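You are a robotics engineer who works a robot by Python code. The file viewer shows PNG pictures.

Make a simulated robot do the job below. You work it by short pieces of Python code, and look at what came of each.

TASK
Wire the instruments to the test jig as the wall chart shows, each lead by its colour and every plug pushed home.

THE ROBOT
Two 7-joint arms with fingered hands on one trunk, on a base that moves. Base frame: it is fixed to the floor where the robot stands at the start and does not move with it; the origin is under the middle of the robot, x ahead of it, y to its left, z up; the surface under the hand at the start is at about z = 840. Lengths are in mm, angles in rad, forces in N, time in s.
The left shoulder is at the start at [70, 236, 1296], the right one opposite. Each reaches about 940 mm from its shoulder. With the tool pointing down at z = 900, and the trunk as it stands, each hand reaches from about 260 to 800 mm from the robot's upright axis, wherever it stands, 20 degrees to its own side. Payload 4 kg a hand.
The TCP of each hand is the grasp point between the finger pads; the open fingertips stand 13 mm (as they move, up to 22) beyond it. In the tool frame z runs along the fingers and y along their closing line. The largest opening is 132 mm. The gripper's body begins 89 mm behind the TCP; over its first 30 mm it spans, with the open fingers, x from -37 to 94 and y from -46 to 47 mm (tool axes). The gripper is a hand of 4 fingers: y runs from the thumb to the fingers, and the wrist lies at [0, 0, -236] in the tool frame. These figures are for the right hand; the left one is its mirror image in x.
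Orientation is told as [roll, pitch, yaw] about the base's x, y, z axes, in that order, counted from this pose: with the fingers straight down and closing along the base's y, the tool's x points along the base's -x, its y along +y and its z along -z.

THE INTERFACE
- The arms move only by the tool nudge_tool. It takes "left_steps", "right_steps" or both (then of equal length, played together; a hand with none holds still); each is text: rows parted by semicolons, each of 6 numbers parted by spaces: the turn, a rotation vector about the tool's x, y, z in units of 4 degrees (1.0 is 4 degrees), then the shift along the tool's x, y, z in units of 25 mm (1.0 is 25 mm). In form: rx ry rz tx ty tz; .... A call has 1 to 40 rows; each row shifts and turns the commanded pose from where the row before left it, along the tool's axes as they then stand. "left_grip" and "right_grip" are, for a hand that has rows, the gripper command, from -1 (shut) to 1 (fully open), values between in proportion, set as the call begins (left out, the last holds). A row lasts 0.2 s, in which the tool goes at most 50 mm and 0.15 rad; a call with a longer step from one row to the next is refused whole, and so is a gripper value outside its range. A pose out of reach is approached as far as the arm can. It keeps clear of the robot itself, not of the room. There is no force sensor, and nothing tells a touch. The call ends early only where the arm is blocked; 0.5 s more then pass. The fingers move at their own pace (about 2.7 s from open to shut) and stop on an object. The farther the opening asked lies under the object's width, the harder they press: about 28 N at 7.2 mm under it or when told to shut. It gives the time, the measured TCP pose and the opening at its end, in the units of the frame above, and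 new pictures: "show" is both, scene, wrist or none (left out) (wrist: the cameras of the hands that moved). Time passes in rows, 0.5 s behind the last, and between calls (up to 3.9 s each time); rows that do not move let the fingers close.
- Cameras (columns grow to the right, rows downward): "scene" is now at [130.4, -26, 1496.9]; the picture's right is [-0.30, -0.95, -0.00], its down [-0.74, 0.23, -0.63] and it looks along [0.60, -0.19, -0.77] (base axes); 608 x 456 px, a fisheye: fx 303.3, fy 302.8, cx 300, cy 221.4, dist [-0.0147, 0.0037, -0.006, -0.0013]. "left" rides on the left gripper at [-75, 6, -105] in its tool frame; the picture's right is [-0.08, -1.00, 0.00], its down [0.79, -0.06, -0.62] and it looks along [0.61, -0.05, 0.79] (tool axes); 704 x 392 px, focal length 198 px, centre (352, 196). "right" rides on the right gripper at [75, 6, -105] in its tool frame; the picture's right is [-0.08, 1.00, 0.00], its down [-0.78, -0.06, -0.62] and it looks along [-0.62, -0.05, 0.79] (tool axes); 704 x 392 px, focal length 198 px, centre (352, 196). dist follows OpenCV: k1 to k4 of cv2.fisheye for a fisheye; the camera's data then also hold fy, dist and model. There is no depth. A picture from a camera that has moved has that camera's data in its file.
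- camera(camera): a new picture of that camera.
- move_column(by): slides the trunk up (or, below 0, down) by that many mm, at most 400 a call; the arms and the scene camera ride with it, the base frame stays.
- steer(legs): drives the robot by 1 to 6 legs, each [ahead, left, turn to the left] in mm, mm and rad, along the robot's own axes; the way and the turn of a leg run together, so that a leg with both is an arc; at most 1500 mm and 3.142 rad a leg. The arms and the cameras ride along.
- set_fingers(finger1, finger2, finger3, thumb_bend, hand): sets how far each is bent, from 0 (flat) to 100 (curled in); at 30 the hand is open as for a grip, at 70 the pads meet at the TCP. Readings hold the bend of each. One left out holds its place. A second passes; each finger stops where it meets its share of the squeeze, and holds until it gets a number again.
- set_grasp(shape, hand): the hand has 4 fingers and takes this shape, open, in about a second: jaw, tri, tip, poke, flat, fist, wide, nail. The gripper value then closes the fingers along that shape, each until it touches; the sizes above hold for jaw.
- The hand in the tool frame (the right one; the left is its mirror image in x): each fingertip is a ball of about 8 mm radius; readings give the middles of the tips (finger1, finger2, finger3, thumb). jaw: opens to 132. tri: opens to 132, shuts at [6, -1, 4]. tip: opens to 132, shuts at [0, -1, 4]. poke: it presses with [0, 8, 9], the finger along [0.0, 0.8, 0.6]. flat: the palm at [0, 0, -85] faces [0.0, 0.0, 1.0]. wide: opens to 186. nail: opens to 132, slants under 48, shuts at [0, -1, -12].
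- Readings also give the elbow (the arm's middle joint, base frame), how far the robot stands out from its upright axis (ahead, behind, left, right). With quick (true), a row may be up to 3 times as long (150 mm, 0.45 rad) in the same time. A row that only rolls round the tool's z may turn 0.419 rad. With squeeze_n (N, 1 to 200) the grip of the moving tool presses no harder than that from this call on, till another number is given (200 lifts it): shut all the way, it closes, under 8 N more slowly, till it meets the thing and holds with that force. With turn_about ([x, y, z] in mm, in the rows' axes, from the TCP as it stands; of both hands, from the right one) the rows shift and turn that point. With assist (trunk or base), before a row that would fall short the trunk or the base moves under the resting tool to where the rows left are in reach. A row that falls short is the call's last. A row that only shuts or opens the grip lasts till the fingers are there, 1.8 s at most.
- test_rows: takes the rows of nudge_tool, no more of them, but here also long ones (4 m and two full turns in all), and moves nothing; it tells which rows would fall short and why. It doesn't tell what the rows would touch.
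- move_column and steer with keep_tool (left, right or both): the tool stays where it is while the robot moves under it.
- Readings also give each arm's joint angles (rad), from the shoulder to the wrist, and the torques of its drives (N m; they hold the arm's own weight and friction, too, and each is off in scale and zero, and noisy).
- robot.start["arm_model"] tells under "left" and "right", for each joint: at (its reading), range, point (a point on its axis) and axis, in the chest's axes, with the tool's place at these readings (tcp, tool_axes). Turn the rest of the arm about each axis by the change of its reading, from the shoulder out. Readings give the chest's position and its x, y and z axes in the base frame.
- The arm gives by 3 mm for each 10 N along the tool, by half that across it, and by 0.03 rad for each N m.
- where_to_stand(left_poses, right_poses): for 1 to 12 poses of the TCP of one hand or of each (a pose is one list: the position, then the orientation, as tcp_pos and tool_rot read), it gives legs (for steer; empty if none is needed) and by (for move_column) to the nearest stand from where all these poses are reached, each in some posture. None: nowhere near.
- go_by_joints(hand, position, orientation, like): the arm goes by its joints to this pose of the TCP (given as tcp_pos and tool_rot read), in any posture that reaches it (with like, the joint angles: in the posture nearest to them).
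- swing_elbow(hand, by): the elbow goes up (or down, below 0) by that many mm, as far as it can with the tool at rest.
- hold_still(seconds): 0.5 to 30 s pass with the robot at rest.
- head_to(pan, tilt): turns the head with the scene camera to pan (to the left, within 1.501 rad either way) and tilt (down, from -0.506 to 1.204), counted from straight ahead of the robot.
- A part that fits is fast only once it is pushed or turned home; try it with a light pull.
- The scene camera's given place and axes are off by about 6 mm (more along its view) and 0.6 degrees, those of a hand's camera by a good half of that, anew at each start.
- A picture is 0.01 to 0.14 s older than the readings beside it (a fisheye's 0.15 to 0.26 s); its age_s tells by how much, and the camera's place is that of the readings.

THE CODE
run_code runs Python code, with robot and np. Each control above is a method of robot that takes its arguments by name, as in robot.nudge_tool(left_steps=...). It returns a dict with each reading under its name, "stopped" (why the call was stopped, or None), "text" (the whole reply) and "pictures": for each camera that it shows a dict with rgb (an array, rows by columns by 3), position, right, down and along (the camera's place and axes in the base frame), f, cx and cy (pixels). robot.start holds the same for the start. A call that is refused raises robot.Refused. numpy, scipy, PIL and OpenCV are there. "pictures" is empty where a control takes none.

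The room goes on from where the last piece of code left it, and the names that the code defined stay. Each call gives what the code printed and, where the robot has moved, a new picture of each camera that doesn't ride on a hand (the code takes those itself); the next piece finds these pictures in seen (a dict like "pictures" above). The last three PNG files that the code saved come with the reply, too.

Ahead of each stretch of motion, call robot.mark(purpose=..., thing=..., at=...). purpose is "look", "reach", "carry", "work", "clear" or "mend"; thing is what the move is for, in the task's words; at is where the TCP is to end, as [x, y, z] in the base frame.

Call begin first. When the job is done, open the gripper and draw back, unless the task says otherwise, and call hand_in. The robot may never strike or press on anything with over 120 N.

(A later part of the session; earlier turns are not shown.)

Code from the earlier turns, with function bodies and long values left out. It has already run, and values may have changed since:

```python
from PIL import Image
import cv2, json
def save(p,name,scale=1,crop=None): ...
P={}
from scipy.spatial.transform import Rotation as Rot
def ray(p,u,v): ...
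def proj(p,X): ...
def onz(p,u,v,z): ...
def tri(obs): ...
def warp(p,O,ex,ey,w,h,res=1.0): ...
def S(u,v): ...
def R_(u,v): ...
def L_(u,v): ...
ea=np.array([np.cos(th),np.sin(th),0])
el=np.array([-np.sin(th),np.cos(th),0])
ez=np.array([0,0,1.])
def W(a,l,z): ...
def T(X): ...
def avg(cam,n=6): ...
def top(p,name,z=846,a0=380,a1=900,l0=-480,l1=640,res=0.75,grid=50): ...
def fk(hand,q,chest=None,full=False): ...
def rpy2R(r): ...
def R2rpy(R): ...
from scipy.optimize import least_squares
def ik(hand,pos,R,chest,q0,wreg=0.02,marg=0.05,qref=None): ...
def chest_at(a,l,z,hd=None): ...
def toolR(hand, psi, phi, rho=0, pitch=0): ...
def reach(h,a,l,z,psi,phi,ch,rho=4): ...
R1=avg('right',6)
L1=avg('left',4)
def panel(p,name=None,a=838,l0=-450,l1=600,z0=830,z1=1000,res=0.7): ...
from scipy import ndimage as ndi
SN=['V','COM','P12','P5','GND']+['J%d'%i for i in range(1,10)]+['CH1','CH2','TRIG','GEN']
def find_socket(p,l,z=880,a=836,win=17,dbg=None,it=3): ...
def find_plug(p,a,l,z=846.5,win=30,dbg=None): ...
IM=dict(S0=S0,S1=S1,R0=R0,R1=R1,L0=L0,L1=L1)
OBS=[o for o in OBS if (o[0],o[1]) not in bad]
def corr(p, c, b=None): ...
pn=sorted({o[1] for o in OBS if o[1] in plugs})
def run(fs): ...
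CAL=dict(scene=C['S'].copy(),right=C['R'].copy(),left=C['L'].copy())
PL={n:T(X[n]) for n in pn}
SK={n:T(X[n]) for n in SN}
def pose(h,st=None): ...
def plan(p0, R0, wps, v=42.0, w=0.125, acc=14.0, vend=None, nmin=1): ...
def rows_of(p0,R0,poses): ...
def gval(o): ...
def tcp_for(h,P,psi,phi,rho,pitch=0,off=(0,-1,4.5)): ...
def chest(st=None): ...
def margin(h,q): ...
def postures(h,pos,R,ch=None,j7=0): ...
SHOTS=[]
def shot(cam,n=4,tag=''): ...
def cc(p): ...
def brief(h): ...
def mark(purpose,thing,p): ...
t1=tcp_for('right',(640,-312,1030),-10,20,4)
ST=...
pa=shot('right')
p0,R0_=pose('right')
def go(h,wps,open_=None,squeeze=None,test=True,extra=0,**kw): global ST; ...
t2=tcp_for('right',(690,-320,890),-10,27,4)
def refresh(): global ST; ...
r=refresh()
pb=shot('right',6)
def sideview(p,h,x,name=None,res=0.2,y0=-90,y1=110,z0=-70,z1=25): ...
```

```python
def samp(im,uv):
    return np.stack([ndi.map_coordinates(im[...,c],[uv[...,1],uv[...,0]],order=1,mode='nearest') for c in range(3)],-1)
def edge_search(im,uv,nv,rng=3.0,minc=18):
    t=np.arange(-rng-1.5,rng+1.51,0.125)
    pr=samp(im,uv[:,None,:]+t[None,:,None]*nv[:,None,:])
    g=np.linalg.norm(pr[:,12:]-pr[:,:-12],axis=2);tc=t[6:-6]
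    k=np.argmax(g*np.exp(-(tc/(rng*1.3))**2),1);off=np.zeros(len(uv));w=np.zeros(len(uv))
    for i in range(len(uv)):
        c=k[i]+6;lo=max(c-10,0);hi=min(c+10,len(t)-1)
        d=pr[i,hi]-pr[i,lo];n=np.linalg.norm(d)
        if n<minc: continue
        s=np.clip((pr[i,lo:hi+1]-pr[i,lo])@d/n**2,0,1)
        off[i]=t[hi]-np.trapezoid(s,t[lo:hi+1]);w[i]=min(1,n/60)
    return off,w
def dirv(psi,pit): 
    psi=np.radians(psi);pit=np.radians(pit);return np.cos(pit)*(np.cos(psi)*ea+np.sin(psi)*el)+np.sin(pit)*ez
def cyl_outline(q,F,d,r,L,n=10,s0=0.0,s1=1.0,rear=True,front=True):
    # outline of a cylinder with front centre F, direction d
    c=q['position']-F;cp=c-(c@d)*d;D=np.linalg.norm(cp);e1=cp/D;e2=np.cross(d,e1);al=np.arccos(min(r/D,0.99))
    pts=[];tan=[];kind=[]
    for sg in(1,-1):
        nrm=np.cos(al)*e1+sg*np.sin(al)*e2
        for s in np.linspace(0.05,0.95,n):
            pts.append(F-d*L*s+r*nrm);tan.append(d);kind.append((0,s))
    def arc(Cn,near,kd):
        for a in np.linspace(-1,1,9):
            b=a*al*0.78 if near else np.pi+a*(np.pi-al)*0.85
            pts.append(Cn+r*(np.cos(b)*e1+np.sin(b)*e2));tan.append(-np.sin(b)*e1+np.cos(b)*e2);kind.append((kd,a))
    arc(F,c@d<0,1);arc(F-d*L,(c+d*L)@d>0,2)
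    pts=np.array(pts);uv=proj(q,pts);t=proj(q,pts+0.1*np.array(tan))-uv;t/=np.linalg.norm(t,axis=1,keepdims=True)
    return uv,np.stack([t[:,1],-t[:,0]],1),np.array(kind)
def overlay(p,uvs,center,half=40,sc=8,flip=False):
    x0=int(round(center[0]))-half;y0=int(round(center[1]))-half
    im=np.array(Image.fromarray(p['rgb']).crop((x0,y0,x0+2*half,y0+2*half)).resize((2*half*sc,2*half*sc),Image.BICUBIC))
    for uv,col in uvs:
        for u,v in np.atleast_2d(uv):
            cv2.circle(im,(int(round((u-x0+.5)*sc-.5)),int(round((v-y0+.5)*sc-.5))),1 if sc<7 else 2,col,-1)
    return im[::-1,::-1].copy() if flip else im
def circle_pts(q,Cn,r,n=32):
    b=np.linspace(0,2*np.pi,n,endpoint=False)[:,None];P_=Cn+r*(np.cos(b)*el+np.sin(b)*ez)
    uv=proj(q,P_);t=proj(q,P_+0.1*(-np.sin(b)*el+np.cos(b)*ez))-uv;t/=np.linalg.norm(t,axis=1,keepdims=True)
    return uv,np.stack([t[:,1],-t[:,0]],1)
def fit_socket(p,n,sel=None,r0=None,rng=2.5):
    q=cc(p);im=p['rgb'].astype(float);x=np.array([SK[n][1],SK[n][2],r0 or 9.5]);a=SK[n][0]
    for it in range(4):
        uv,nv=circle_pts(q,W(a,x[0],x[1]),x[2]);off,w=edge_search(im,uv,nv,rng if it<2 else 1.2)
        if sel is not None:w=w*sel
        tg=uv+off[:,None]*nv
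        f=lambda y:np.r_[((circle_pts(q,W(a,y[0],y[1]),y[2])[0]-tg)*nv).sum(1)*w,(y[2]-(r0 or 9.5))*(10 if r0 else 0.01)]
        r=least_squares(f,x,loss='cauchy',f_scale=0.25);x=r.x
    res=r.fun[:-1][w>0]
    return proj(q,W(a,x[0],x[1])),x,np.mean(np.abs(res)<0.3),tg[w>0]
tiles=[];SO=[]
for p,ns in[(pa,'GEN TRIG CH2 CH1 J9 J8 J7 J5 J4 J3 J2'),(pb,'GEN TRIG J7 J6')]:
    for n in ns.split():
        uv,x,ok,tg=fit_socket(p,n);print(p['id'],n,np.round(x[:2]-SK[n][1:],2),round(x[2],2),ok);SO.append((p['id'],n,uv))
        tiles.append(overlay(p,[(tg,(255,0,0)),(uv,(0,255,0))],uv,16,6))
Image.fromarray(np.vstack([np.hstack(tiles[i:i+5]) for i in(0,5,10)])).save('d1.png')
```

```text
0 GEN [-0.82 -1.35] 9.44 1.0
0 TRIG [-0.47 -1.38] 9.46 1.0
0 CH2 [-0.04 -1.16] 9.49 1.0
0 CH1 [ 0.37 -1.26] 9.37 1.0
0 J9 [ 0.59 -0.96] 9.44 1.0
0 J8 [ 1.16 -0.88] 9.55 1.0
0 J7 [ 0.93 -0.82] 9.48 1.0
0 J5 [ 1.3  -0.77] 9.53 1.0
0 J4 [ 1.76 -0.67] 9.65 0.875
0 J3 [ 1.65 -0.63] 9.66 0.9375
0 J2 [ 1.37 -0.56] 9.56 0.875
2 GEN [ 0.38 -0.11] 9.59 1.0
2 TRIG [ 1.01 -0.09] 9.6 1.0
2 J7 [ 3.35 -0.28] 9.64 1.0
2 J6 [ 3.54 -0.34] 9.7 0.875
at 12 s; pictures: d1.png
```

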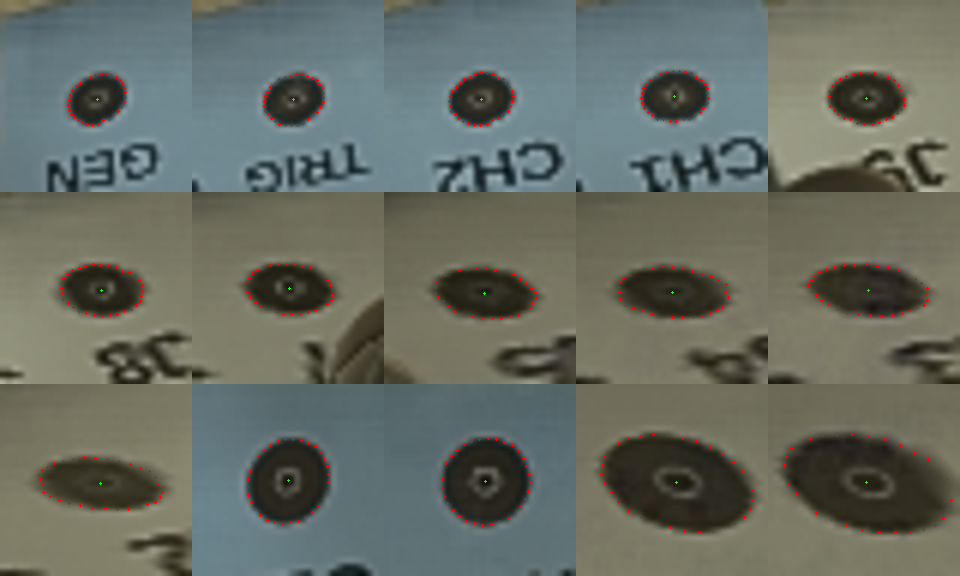

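```python
for k in IM: IM[k]['cam']={'S':'scene','R':'right','L':'left'}[k[0]]
def inst(n): return 0 if n in('V','COM') else 1 if n in('P12','P5','GND') else 2 if n[0]=='J' else 3
IDX={n:[m for m in SN if inst(m)==inst(n)].index(n) for n in SN}
BX=None
def BA(verbose=True):
    global CAL,SK,ZT,BERR,PLX
    ims=dict(IM);obs=[(k,n,uv,0.3/w*1.0) for k,n,uv,w in OBS]
    for i,n,uv in SO: ims[i]=SHOTS[i];obs.append((i,n,uv,0.08))
    keys=list(ims);cams=['scene','right','left']
    grp={k:[o for o in obs if o[0]==k] for k in keys}
    def unpack(x):
        C={c:np.r_[x[6*i:6*i+6],0] for i,c in enumerate(cams)};o=18
        zt,zs,a0,sl,pj,pi=x[o:o+6];o+=6;l0=x[o:o+4];da=x[o+4:o+8];o+=8
        X={n:W(x[o+2*i],x[o+2*i+1],zt) for i,n in enumerate(pn)};o+=2*len(pn)
        for n in SN:
            l=l0[inst(n)]-IDX[n]*(pj if inst(n)==2 else pi);X[n]=W(a0+sl*l+da[inst(n)],l,zs)
        B={k:x[o+6*i:o+6*i+6] for i,k in enumerate(keys)}
        return C,B,X,(zt,zs,a0,sl,pj,pi),da
    def f(x):
        C,B,X,_,da=unpack(x);r=[]
        for k in keys:
            q=corr(ims[k],C[ims[k]['cam']],B[k]);g=grp[k]
            r.append(((proj(q,np.array([X[o[1]] for o in g]))-np.array([o[2] for o in g]))/np.array([o[3] for o in g])[:,None]).ravel())
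        r+=[C['scene'][:6]/np.array([.01,.01,.01,5,5,8]),C['right'][:6]/np.array([.005,.005,.005,2.5,2.5,3]),C['left'][:6]/np.array([.005,.005,.005,2.5,2.5,3]),da/0.3]
        r+=[B[k]/(np.array([1,1,1,.002,.002,.002]) if isinstance(k,str) else np.array([.5,.5,.5,.0015,.0015,.0015])) for k in keys]
        return np.concatenate(r)
    x0=np.r_[np.concatenate([CAL[c][:6] for c in cams]),846,884,825,0,41.2,50.3,[SK[n][1] for n in('V','P12','J1','CH1')],np.zeros(4),np.ravel([PL0[n][:2] for n in pn]),np.zeros(6*len(keys))]
    r=least_squares(f,x0,loss='soft_l1',x_scale='jac',max_nfev=15)
    CAL,BERR,X,g,da=unpack(r.x);SK={n:T(X[n]) for n in SN};PLX={n:T(X[n]) for n in pn}
    if verbose:
        print('cost',round(r.cost,1),'zt zs a0 slope pj pi',np.round(g,3),np.round(da,2))
        for c in cams:print(c,np.round(CAL[c][:3],4),np.round(CAL[c][3:6],2))
        for k in keys:
            if isinstance(k,int):print(k,ims[k]['cam'],np.round(T(BERR[k][:3]),2),np.round(T(BERR[k][3:]),4),len(grp[k]))
        print({n:np.round(SK[n],1).tolist() for n in('V','P12','J1','CH1')})
PL0=dict(PL)
BA()
def cb(p): return corr(p,CAL[p['cam']],BERR.get(p['id']))
def fit_cyl(ps,x0,free,prior=None,mask=None,rngs=(4,3,2,1.2,1.0),camf=None):
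    # x: a,l,z of front centre, psi, pitch, r, L
    camf=camf or cb
    x=np.array(x0,float);qs=[camf(p) for p in ps];ims=[p['rgb'].astype(float) for p in ps];free=list(free)
    out=lambda q,x:cyl_outline(q,W(*x[:3]),dirv(x[3],x[4]),x[5],x[6])
    for rng in rngs:
        D=[]
        for q,im in zip(qs,ims):
            uv,nv,kd=out(q,x);off,w=edge_search(im,uv,nv,rng)
            w=w*np.where((kd[:,0]==2)&(np.abs(kd[:,1])<0.55),0,1)*np.where((kd[:,0]==1)&(np.abs(kd[:,1])<0.2),0,1)
            if mask is not None:w=w*mask(kd)
            D.append((uv+off[:,None]*nv,nv,w))
        def f(y):
            z=x.copy();z[free]=y
            r=[((out(q,z)[0]-tg)*nv).sum(1)*w for q,(tg,nv,w) in zip(qs,D)]
            if prior is not None:r.append(prior(z))
            return np.concatenate(r)
        r=least_squares(f,x[free],loss='cauchy',f_scale=0.12*rng+0.1);x[free]=r.x
    tiles=[overlay(p,[(tg[w>0],(255,0,0)),(out(q,x)[0],(0,255,0))],proj(q,W(*x[:3])-15*dirv(x[3],x[4])),30,8,True) for p,q,(tg,nv,w) in zip(ps,qs,D)]
    return x,np.median(np.abs(r.fun[r.fun!=0])),tiles
tl=[]
for n,psi in[('bl2',-10),('bl1',-10),('rd1',-88)]:
    F=T(W(*PLX[n])+16*dirv(psi,0))
    x,e,t=fit_cyl([pa,pb] ,[*F,psi,0,6.5,30],[0,1,2,3,5,6]);print(n,np.round(x,2),e);tl.append(np.vstack(t))
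Image.fromarray(np.hstack(tl)).save('d1.png')
```

```text
cost 58.3 zt zs a0 slope pj pi [845.772 884.166 824.645  -0.     41.084  50.34 ] [-0.34 -0.26 -0.24 -0.3 ]
scene [-0.0061  0.0126 -0.0017] [-0.7   7.58 11.44]
right [ 0.0011 -0.0023 -0.0061] [ 1.03 -0.24 -0.06]
left [-0.0003  0.0038  0.0017] [ 1.47  0.48 -3.27]
0 right [ 0.48  0.2  -0.02] [-0.0007 -0.0006 -0.0002] 11
2 right [ 0.75 -0.56 -0.24] [-0.0001  0.0004 -0.0029] 4
{'V': [824.1, 509.0, 884.2], 'P12': [824.2, 369.0, 884.2], 'J1': [824.3, 187.9, 884.2], 'CH1': [824.4, -227.2, 884.2]}
bl2 [ 710.16 -324.76  844.53  -10.03    0.      6.29   27.26] 0.06498368460859334
bl1 [ 720.74 -271.18  846.59  -12.      0.      6.24   27.  ] 0.07597203289437333
rd1 [ 659.87 -175.75  846.07  -88.07    0.      6.13   27.18] 0.09438915795130062
at 12 s; pictures: d1.png
```

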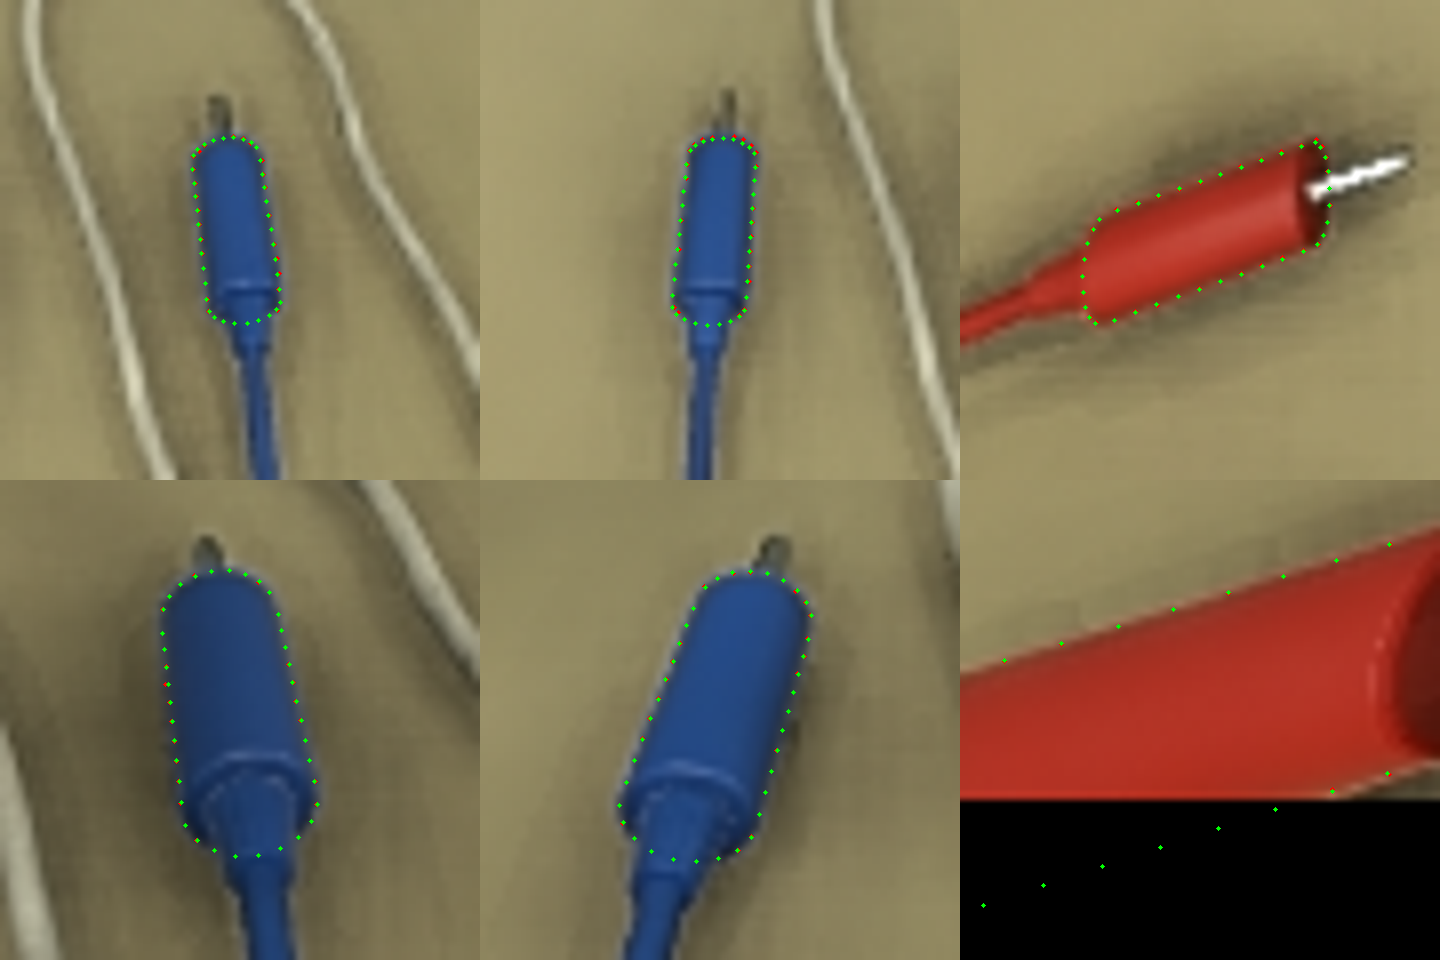

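```python
def camM(p):
    M=np.array([p['right'],p['down'],p['along']]).T;U,_,Vt=np.linalg.svd(M);return U@Vt
MOUNT={}
for h,p in[('right',P['right']),('left',P['left'])]:
    P_,R=pose(h,robot.start);MOUNT[h]=(R.T@(p['position']-P_),R.T@camM(p));print(h,np.round(MOUNT[h][0],2),np.round(MOUNT[h][1].T,4))
for p in(pa,pb):
    P_,R=pose('right',p['st']);print(np.round(R.T@(p['position']-P_),2),np.round((R.T@camM(p)).T,4).tolist())
print([ (np.round(T(q['position']),2)) for q in SHOTS])
```

```text
right [  73.92    7.33 -104.45] [[-7.720e-02  9.970e-01 -1.000e-04]
 [-7.840e-01 -6.070e-02 -6.178e-01]
 [-6.160e-01 -4.760e-02  7.863e-01]]
left [ -73.59    5.81 -105.34] [[-7.920e-02 -9.969e-01  5.000e-04]
 [ 7.853e-01 -6.270e-02 -6.159e-01]
 [ 6.140e-01 -4.840e-02  7.878e-01]]
[  76.15    7.15 -106.18] [[-0.0784, 0.9969, 0.001], [-0.7827, -0.0609, -0.6194], [-0.6174, -0.0493, 0.7851]]
[  75.11    7.64 -105.42] [[-0.0779, 0.997, 0.0009], [-0.7836, -0.0607, -0.6183], [-0.6163, -0.0489, 0.786]]
[array([ 533.29, -290.94, 1107.4 ]), array([ 574.87, -295.82,  955.4 ]), array([ 574.87, -295.82,  955.4 ])]
at 12 s; pictures: none, as the robot has not moved
```

```python
def pose_cam(p,h=None):
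    h=h or p['cam'];R=camM(p)@MOUNT[h][1].T;return p['position']-R@MOUNT[h][0],R
print(pose_cam(R1)[0],[415.0,-545.4,1255.6])
a,b=pose_cam(pb);print(T(a),T(t2[0]),T(Rot.from_matrix(b@t2[1].T).as_rotvec()),T(pose('right')[0]))
a,b=pose_cam(pa);print(T(a),T(t1[0]),T(Rot.from_matrix(b@t1[1].T).as_rotvec()))
r=robot.nudge_tool.__doc__ if hasattr(robot.nudge_tool,'__doc__') else None
print(r,[x for x in dir(robot) if not x.startswith('_')])
t=robot.test_rows(right_steps='0 0 0 0 0 0');print(t['text'])
print([np.round(a+b@np.array(x),1) for a,b in[pose_cam(pb)] for x in ST['right_fingertips']])
```

```text
[ 413.90158867 -546.50891539 1255.53893968] [415.0, -545.4, 1255.6]
[ 686.01186159 -318.40282379  895.68825704] [ 688.11273727 -318.93827689  894.06951882] [-0.00197354 -0.00108024  0.00288161] [ 687.44829495 -318.77675851  895.3       ]
[ 636.18212851 -312.07469212 1033.94901802] [ 638.60629519 -311.04082299 1034.28807257] [-0.00136065  0.00265427 -0.00558198]
None ['Refused', 'start']
every row is in reach
right fingertips at the last pose, as now bent (base frame): [[562.0, -439.0, 903.0], [541.0, -527.0, 894.0], [596.0, -461.0, 924.0], [521.0, -562.0, 891.0]]
[array([ 558.9, -439. ,  903.2]), array([ 542.9, -522.3,  893.2]), array([ 593.8, -461.1,  923.8]), array([ 518.1, -565.5,  889.5])]
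at 12 s; pictures: scene
```

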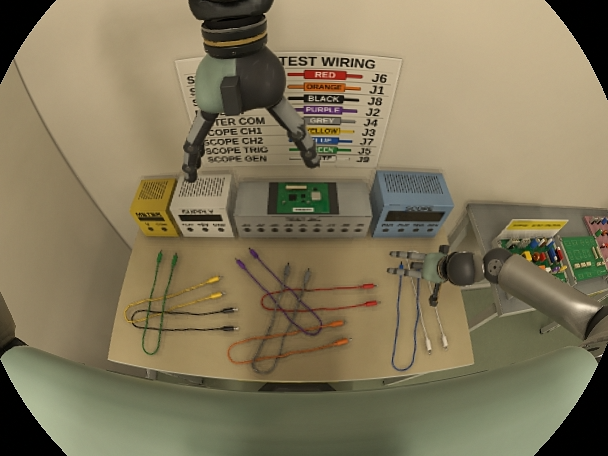

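```python
ST=robot.hold_still(seconds=0.5);brief('right');print(ST['right_fingertips'],ST['right_tool_rot'],ST['robot x, y, heading'],ST['chest position'])
for h in('right','left'):
    p=robot.camera(camera=h)['pictures'][h];P_,R=pose(h)
    print(np.round(T(p['position']),2),np.round(R.T@(p['position']-P_),2),np.round((R.T@camM(p)).T,4).tolist())
print(T(L1['position']))
print(T(fk('right',ST['right_joint angles'],chest())[0]))
```

```text
right t=12.9 stop None tcp [ 687.6 -318.6  895.7] open 21.3 q [ 0.27  1.13 -0.9   1.86 -0.53 -0.7   0.24] chestz 1444.8
[[23.1, 99.5, -10.5], [0.1, 9.1, 0.4], [-23.3, 100.0, -10.2], [-0.4, -18.2, 2.5]] [0.077, -0.473, -0.567] [203.4, -33.6, -0.358] [207.3, -37.2, 1444.8]
[ 574.96 -295.79  955.5 ] [  75.06    7.27 -105.34] [[-0.0767, 0.9971, -0.0002], [-0.7849, -0.0605, -0.6167], [-0.6149, -0.0471, 0.7872]]
[ 683.06  102.1  1475.4 ] [ -74.4     3.95 -105.24] [[-0.0777, -0.997, 0.0003], [0.7854, -0.0614, -0.6159], [0.6141, -0.0476, 0.7878]]
[ 683.03810474  101.87731579 1475.6       ]
[ 688.36676731 -316.84515445  899.42219115]
at 13 s; pictures: scene
```

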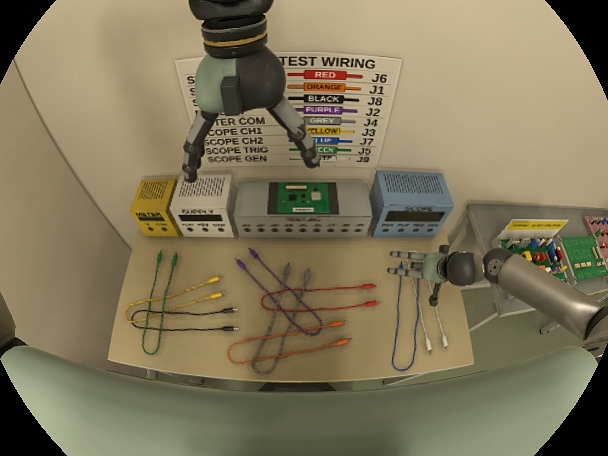

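```python
print(ST['text'])
pc=shot('right',4)
Image.fromarray(np.vstack([sideview(pc,'right',0),sideview(pc,'right',9)])).save('sv.png');save(pc,'r1.png',6,(260,100,460,260))
```

```text
time_s: 12.9
left_tcp_pos: [604.1, -122.2, 1370.3]
left_tool_rot: [0.003, 0.002, -0.356]
left_opening: 131.7
left_shape: jaw
left_bend: [30.0, 30.0, 30.0, 30.0]
left_fingertips: [[-22.7, 74.6, 4.3], [0.2, 73.9, 5.4], [22.7, 74.3, 5.3], [0.4, -76.1, 4.2]]
left_joint angles: [2.361, 0.386, -1.716, 1.986, -1.417, 0.731, -1.538]
left_joint torques: [12.86, 1.13, 7.77, -4.24, 0.12, -0.06, -0.09]
left_elbow: [606.6, 176.1, 1677.7]
right_tcp_pos: [531.5, -540.2, 895.7]
right_tool_rot: [0.077, -0.473, -0.567]
right_opening: 21.3
right_shape: tip
right_bend: [4.0, 71.0, 4.0, 63.0]
right_fingertips: [[23.1, 99.5, -10.5], [0.1, 9.1, 0.4], [-23.3, 100.0, -10.2], [-0.4, -18.2, 2.5]]
right_joint angles: [0.271, 1.131, -0.895, 1.857, -0.529, -0.702, 0.244]
right_joint torques: [9.87, 11.13, 6.86, 3.43, 0.69, -0.11, -0.02]
right_elbow: [142.3, -585.2, 1286.7]
trunk travel left (down, up): [-923.0, 17.0]
robot x, y, heading: [203.4, -33.6, -0.358]
stands out: [530.0, 288.0, 399.0, 621.0]
chest position: [207.3, -37.2, 1444.8]
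chest axes: [[0.937, -0.3492, -0.0027], [0.3492, 0.937, 0.0012], [0.0021, -0.0021, 1.0]]
head pan, tilt: [0.0, 0.949]
at 13 s; pictures: sv.png, r1.png
```

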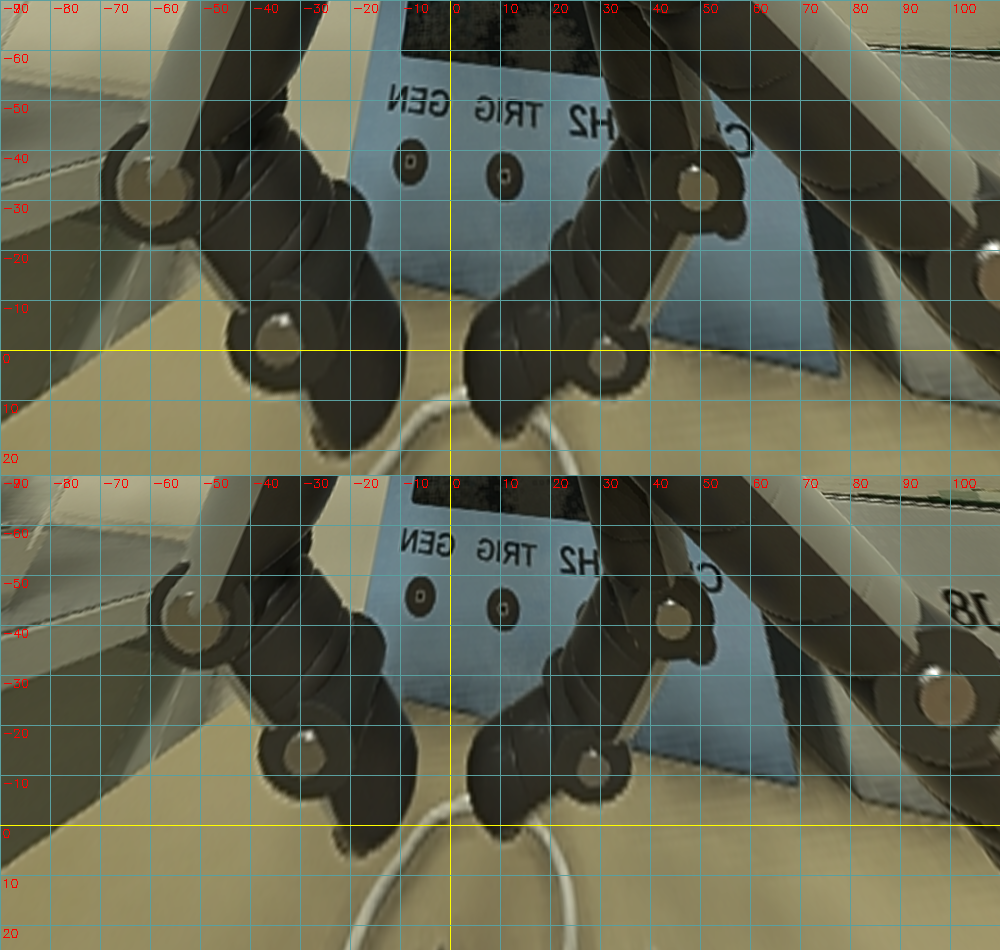

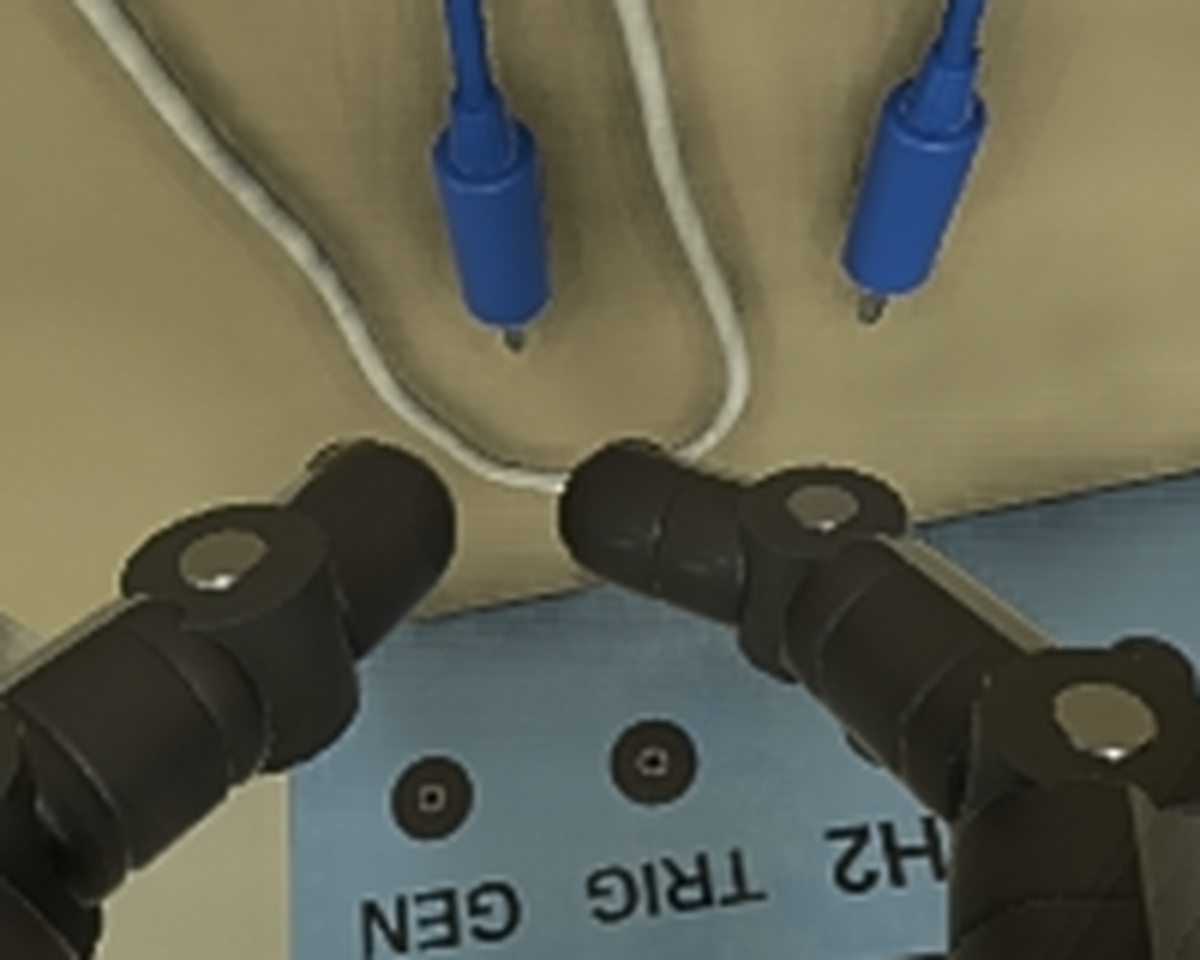

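```python
ST=robot.hold_still(seconds=1.0);brief('right');print(ST['right_fingertips'],ST['right_bend'])
p=robot.camera(camera='right')['pictures']['right'];P_,R=pose('right')
print(np.round(T(p['position']),2),np.round(R.T@(p['position']-P_),2))
```

```text
right t=13.9 stop None tcp [ 687.6 -318.7  895.8] open 25.6 q [ 0.27  1.13 -0.9   1.86 -0.53 -0.7   0.24] chestz 1444.8
[[22.7, 102.3, -11.4], [0.3, 19.9, 4.3], [-23.8, 102.4, -11.8], [-0.1, -21.4, 3.1]] [1.0, 63.0, 1.0, 62.0]
[ 574.96 -295.79  955.6 ] [  75.11    7.35 -105.36]
at 14 s; pictures: scene
```

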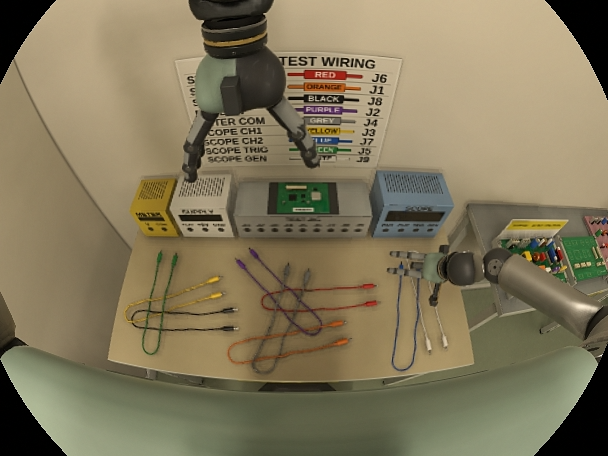

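```python
MOUNT['right']=(np.array([74.8,7.4,-105.1]),MOUNT['right'][1])
MOUNT['left']=(np.array([-74.0,4.9,-105.3]),MOUNT['left'][1])
pc=shot('right',5)
def sph_outline(q,Cn,r,n=36):
    c=Cn-q['position'];D=np.linalg.norm(c);c/=D;e1=q['right']-(q['right']@c)*c;e1/=np.linalg.norm(e1);e2=np.cross(c,e1)
    b=np.linspace(0,2*np.pi,n,endpoint=False)[:,None]
    return proj(q,Cn+r*D/np.sqrt(D*D-r*r)*(np.cos(b)*e1+np.sin(b)*e2))
def tips_overlay(p,h,half=40):
    P_,R=pose_cam(p);q=cc(p);ft=np.array(p['st'][h+'_fingertips'])
    return overlay(p,[(sph_outline(q,P_+R@ft[1],8),(0,255,0)),(sph_outline(q,P_+R@ft[3],9),(0,255,0))],proj(q,P_+R@np.array([0,0,4])),half,12,True)
Image.fromarray(tips_overlay(pc,'right')).save('d1.png')
```

```text
at 14 s; pictures: d1.png
```

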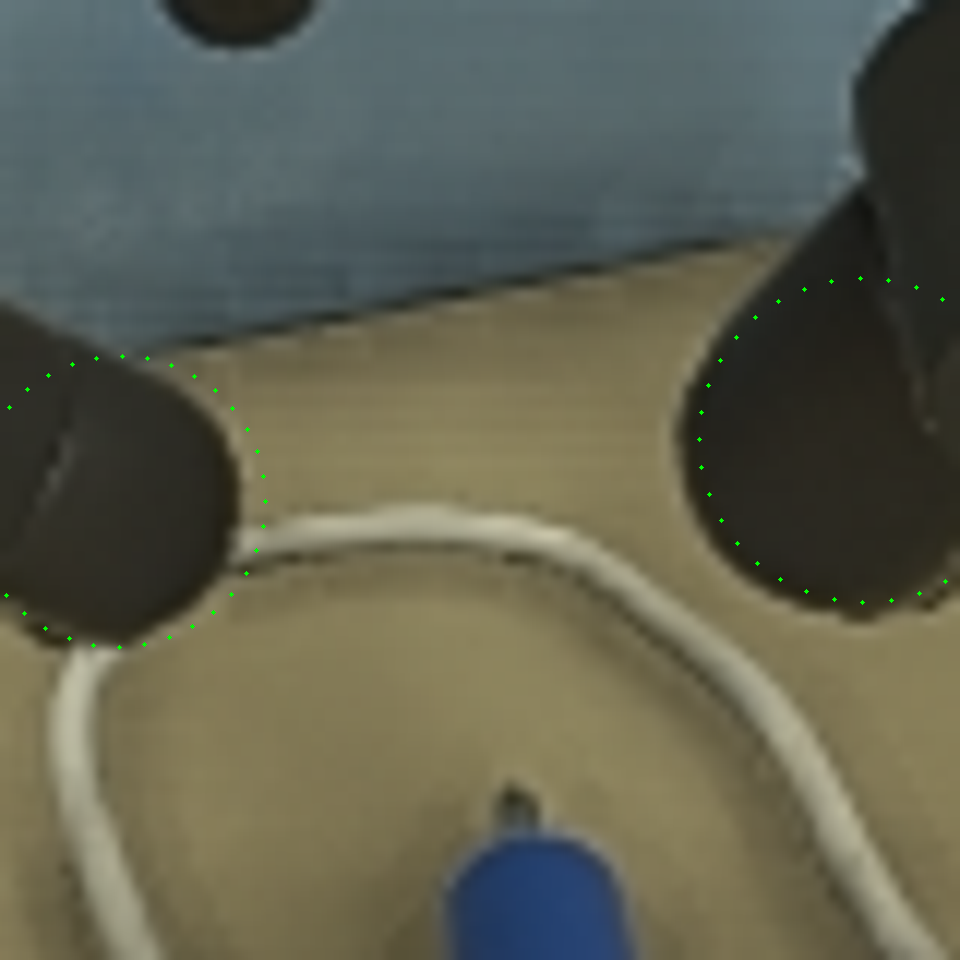

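```python
OFF=dict(right=np.array([0,0.7,4.6]),left=np.array([0,-0.5,4.6]))
ZP=846.2;RP=6.2;LP=27.2
LAST={}
def look(h,n=4,tag=''):
    p=shot(h,n,tag);LAST[h]=p;return p
def cur(h):
    return pose_cam(robot.camera(camera=h)['pictures'][h],h)
def go(h,wps,open_=None,squeeze=None,test=True,extra=0,start=None,**kw):
    global ST
    p0,R0=start or cur(h);rw=rows_of(p0,R0,plan(p0,R0,wps,**kw))+['0 0 0 0 0 0']*extra
    s=';'.join(rw)
    if test:
        t=robot.test_rows(**{h+'_steps':s})
        if not t['text'].startswith('every row'): print(t['text']);raise RuntimeError('short')
    a={h+'_steps':s}
    if open_ is not None:a[h+'_grip']=gval(open_)
    if squeeze:a['squeeze_n']=squeeze
    ST=robot.nudge_tool(**a);brief(h)
    p,R=cur(h);print('  rows',len(rw),'err',np.round(T(p-wps[-1][0]),1),np.round(T(Rot.from_matrix(R@wps[-1][1].T).as_rotvec()),4),'tips',ST[h+'_fingertips'][1::2])
def grip(h,o,squeeze=None,n=1):
    global ST
    a={h+'_steps':';'.join(['0 0 0 0 0 0']*n),h+'_grip':gval(o)}
    if squeeze:a['squeeze_n']=squeeze
    ST=robot.nudge_tool(**a);brief(h);print('  tips',ST[h+'_fingertips'],ST[h+'_bend'])
def fit_lying(p,a,l,psi,**kw):
    # a,l: body centre guess
    F=T(W(a,l,ZP)+LP/2*dirv(psi,0))
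    x,e,t=fit_cyl([p],[*F,psi,0,RP,LP],[0,1,3],camf=cc,**kw);print('lying',np.round(x[:4],2),'res %.2f'%e)
    return x,t[0]
def grasp_pose(h,x,back=20,phi=28,rho=0.5,skew=2,z=848.3):
    Pp=T(W(*x[:3])-back*dirv(x[3],0));Pp[2]=z
    return tcp_for(h,Pp,x[3]+(skew if h=='right' else -skew),phi,rho,off=OFF[h])
x,t=fit_lying(pc,696.5,-322.4,-10);XL=x
G=grasp_pose('right',x)
mark('reach','blue lead, plug for SCOPE CH2',G[0])
go('right',[(G[0]+12*ez,G[1]),G],v=16,acc=7)
p=look('right');Image.fromarray(np.hstack([cv2.resize(t,(960,960)),tips_overlay(p,'right')])).save('d1.png')
```

```text
lying [ 707.92 -323.38  846.2    -9.79] res 0.06
right t=15.3 stop None tcp [ 687.3 -319.4  856.5] open 26.4 q [ 0.26  1.05 -0.96  1.75 -0.38 -0.73  0.07] chestz 1444.9
  rows 5 err [1.2 0.8 2.7] [ 0.0014 -0.0024 -0.0014] tips [[-0.2, 18.7, 4.3], [-0.1, -21.7, 3.4]]
at 15 s; pictures: scene, d1.png
```

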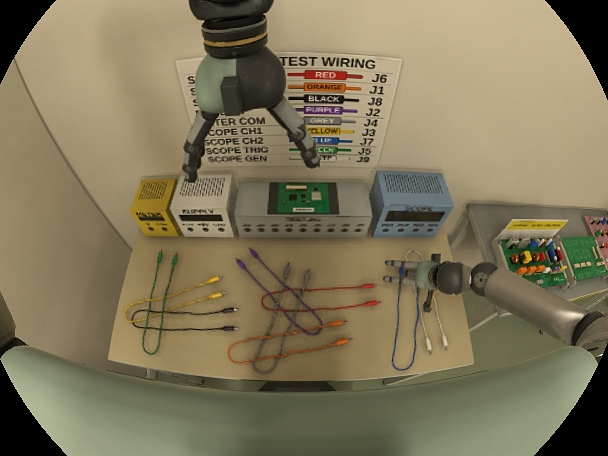

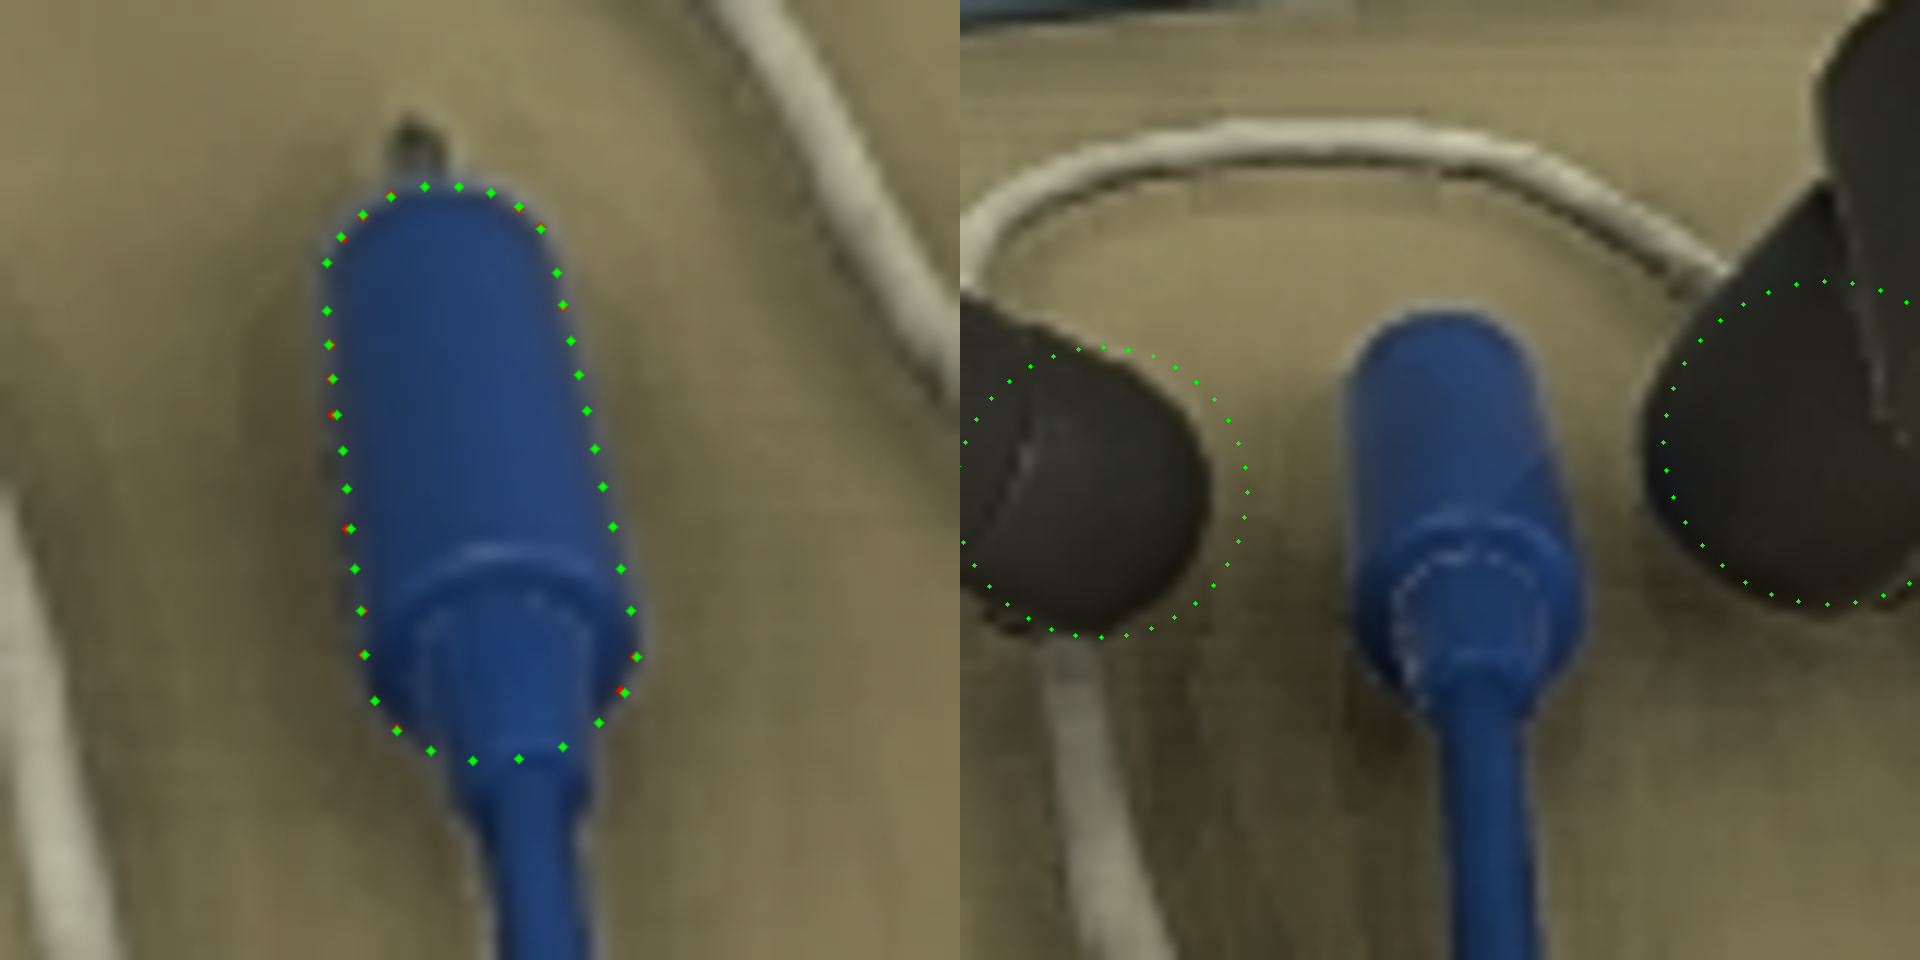

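```python
p=look('right')
print(T(pose_cam(p)[0]),T(G[0]),ST['right_fingertips'],ST['right_joint torques'])
x,e,t=fit_cyl([p],XL,[0,1,2,3],camf=cc);print(np.round(x,2),e)
x,e,t=fit_cyl([p],XL,[0,1,3],camf=cc);print(np.round(x,2),e)
x2,e,t2_=fit_cyl([p,pc],XL,[0,1,2,3,5,6],camf=cc);print(np.round(x2,2),e)
P_,R=pose_cam(p);print([np.round(T(P_+R@np.array(f)),1) for f in ST['right_fingertips']])
save(p,'r0.png',2);Image.fromarray(np.hstack(t+t2_)).save('d1.png')
```

```text
[ 687.20289529 -319.5665016   855.09379605] [ 685.97206547 -320.41400006  852.3552957 ] [[22.7, 102.3, -11.4], [-0.2, 18.7, 4.3], [-23.8, 102.4, -11.8], [-0.1, -21.7, 3.4]] [7.3, 9.04, 4.26, 1.76, -0.11, -0.03, 0.05]
[ 712.3  -324.87  844.77   -8.69    0.      6.2    27.2 ] 0.05942151311237473
[ 709.07 -324.27  846.2    -9.21    0.      6.2    27.2 ] 0.10405749452659083
[ 705.66 -323.39  848.18   -9.87    0.      5.78   27.78] 0.20003989730875488
[array([ 676.1, -214.8,  855.5]), array([ 692. , -301.3,  851.6]), array([ 716.5, -220.5,  877.8]), array([ 685.9, -341.3,  851.9])]
at 15 s; pictures: r0.png, d1.png
```

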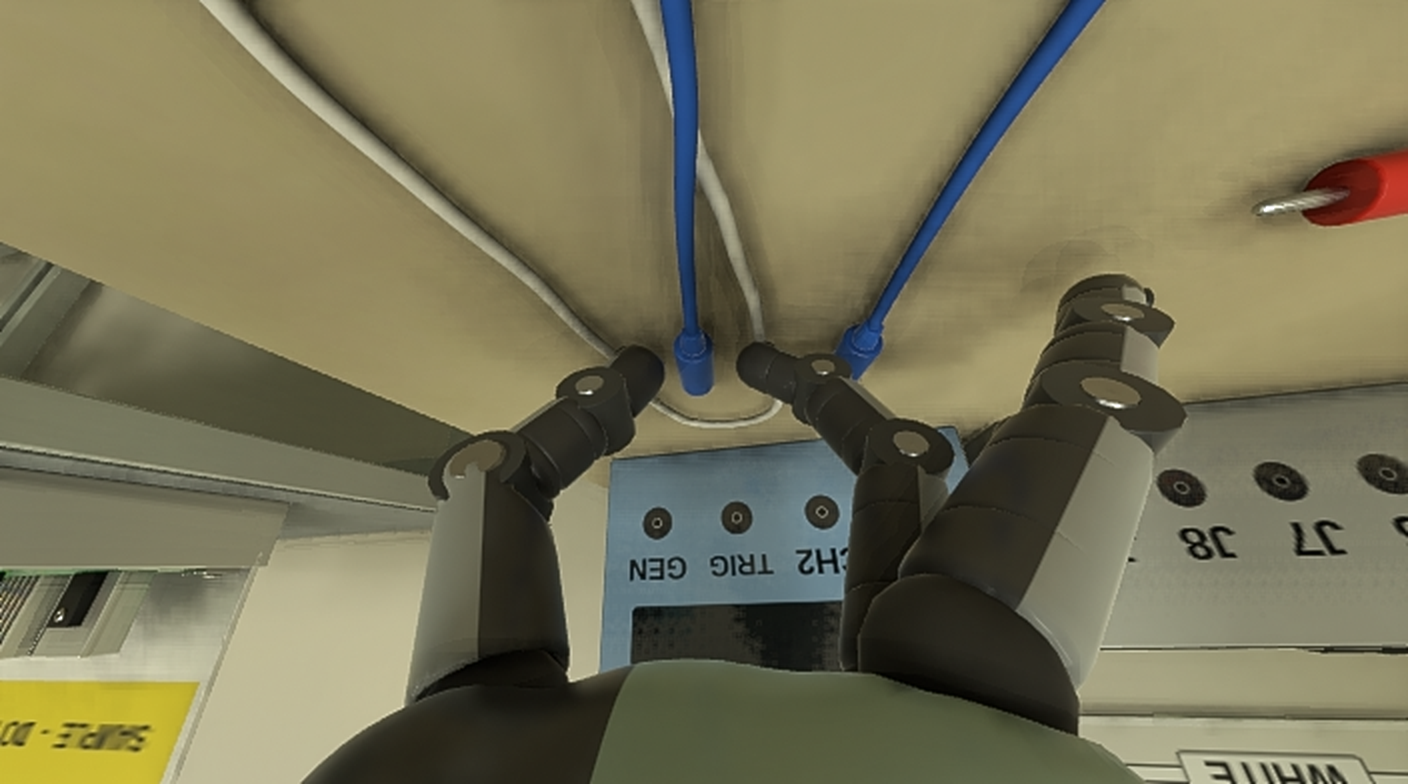

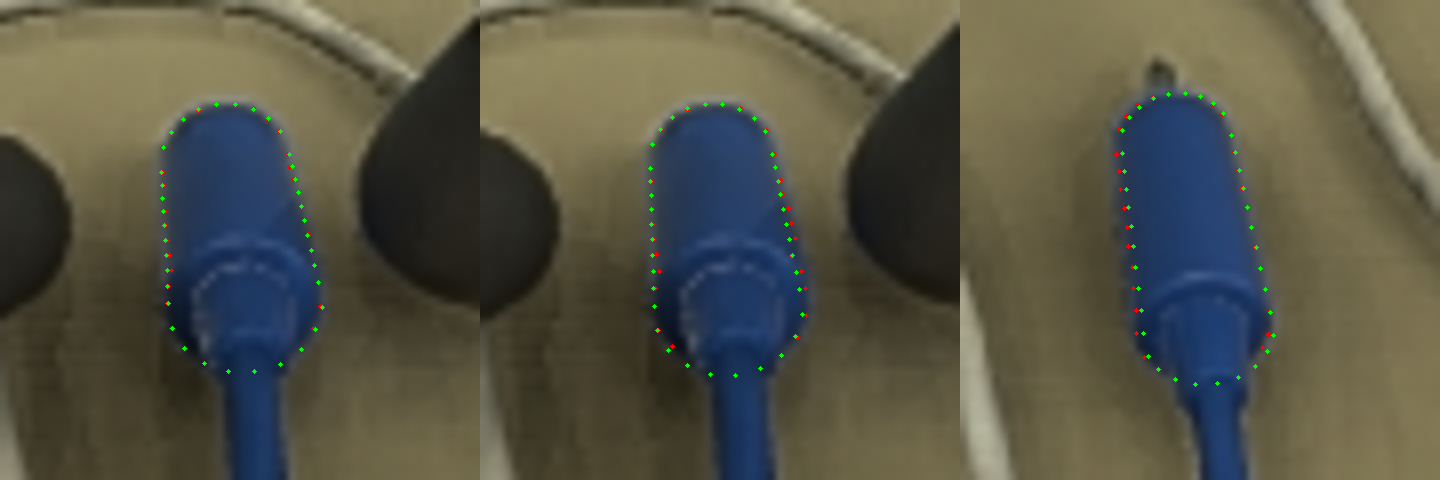

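```python
def local_top(p,a,l,half=50,z=842,res=0.15,pts=()):
    im=warp(cc(p),W(a+half,l+half,z),-el,-ea,2*half,2*half,res).copy()
    for k in range(-int(half//10)*10,int(half)+1,10):
        c=int((half-k)/res);cv2.line(im,(c,0),(c,8),(255,0,0),1);cv2.putText(im,'%d'%(l+k),(c-14,20),0,.35,(255,0,0),1)
        cv2.line(im,(0,c),(8,c),(255,0,0),1);cv2.putText(im,'%d'%(a+k),(10,c+4),0,.35,(255,0,0),1)
    for (pa_,pl_,rr) in pts: cv2.circle(im,(int((l+half-pl_)/res),int((a+half-pa_)/res)),int(rr/res),(0,255,0),1)
    return im
Image.fromarray(np.hstack([local_top(q,690,-320,pts=[(692,-300,8),(686,-340,9)]) for q in(pc,p)])).save('d1.png')
```

```text
at 15 s; pictures: d1.png
```

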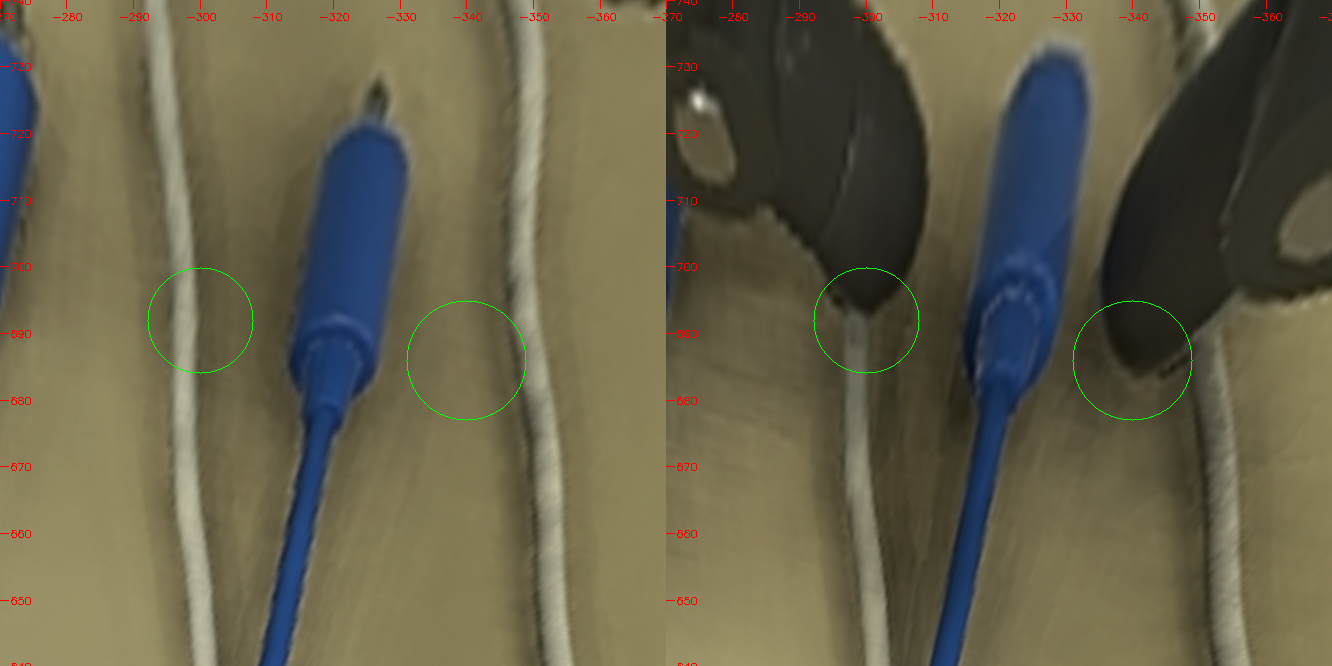

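```python
def rel(h,steps,open_=None,squeeze=None,rots=None):
    global ST
    p0,R0=cur(h);ps=[];p=p0.copy();R=R0
    for i,s in enumerate(steps):
        p=p+W(*s)
        if rots is not None:R=Rot.from_rotvec(W(*np.radians(rots[i]))).as_matrix()@R
        ps.append((p,R))
    a={h+'_steps':';'.join(rows_of(p0,R0,ps))}
    if open_ is not None:a[h+'_grip']=gval(open_)
    if squeeze:a['squeeze_n']=squeeze
    ST=robot.nudge_tool(**a);brief(h);p1,R1=cur(h)
    print('  asked',np.round(T(p-p0),1),'moved',np.round(T(p1-p0),1),'turned',np.round(np.degrees(T(Rot.from_matrix(R1@R0.T).as_rotvec())),2),'tips',ST[h+'_fingertips'][1::2],'tq',ST[h+'_joint torques'])
mark('reach','blue lead, plug for SCOPE CH2',G[0])
rel('right',[(0,-0.8,5),(0,0,0),(0,0,0),(0,0,0),(0,0,-2.5),(0,0,-2.5)],open_=16)
p=look('right');Image.fromarray(np.hstack([tips_overlay(p,'right')])).save('d1.png');print(T(pose_cam(p)[0]))
```

```text
right t=17.0 stop None tcp [ 685.8 -318.6  855.4] open 14.9 q [ 0.25  1.06 -0.96  1.75 -0.38 -0.73  0.07] chestz 1444.9
  asked [-0.  -0.8  0. ] moved [ 0.4 -0.5 -0.6] turned [-0.04  0.04 -0.07] tips [[-0.1, 16.5, 4.3], [-1.4, -16.9, 4.4]] tq [8.16, 8.79, 4.95, 1.68, 0.23, 0.06, 0.04]
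[ 687.58758353 -320.10791655  854.52213196]
at 17 s; pictures: scene, d1.png
```

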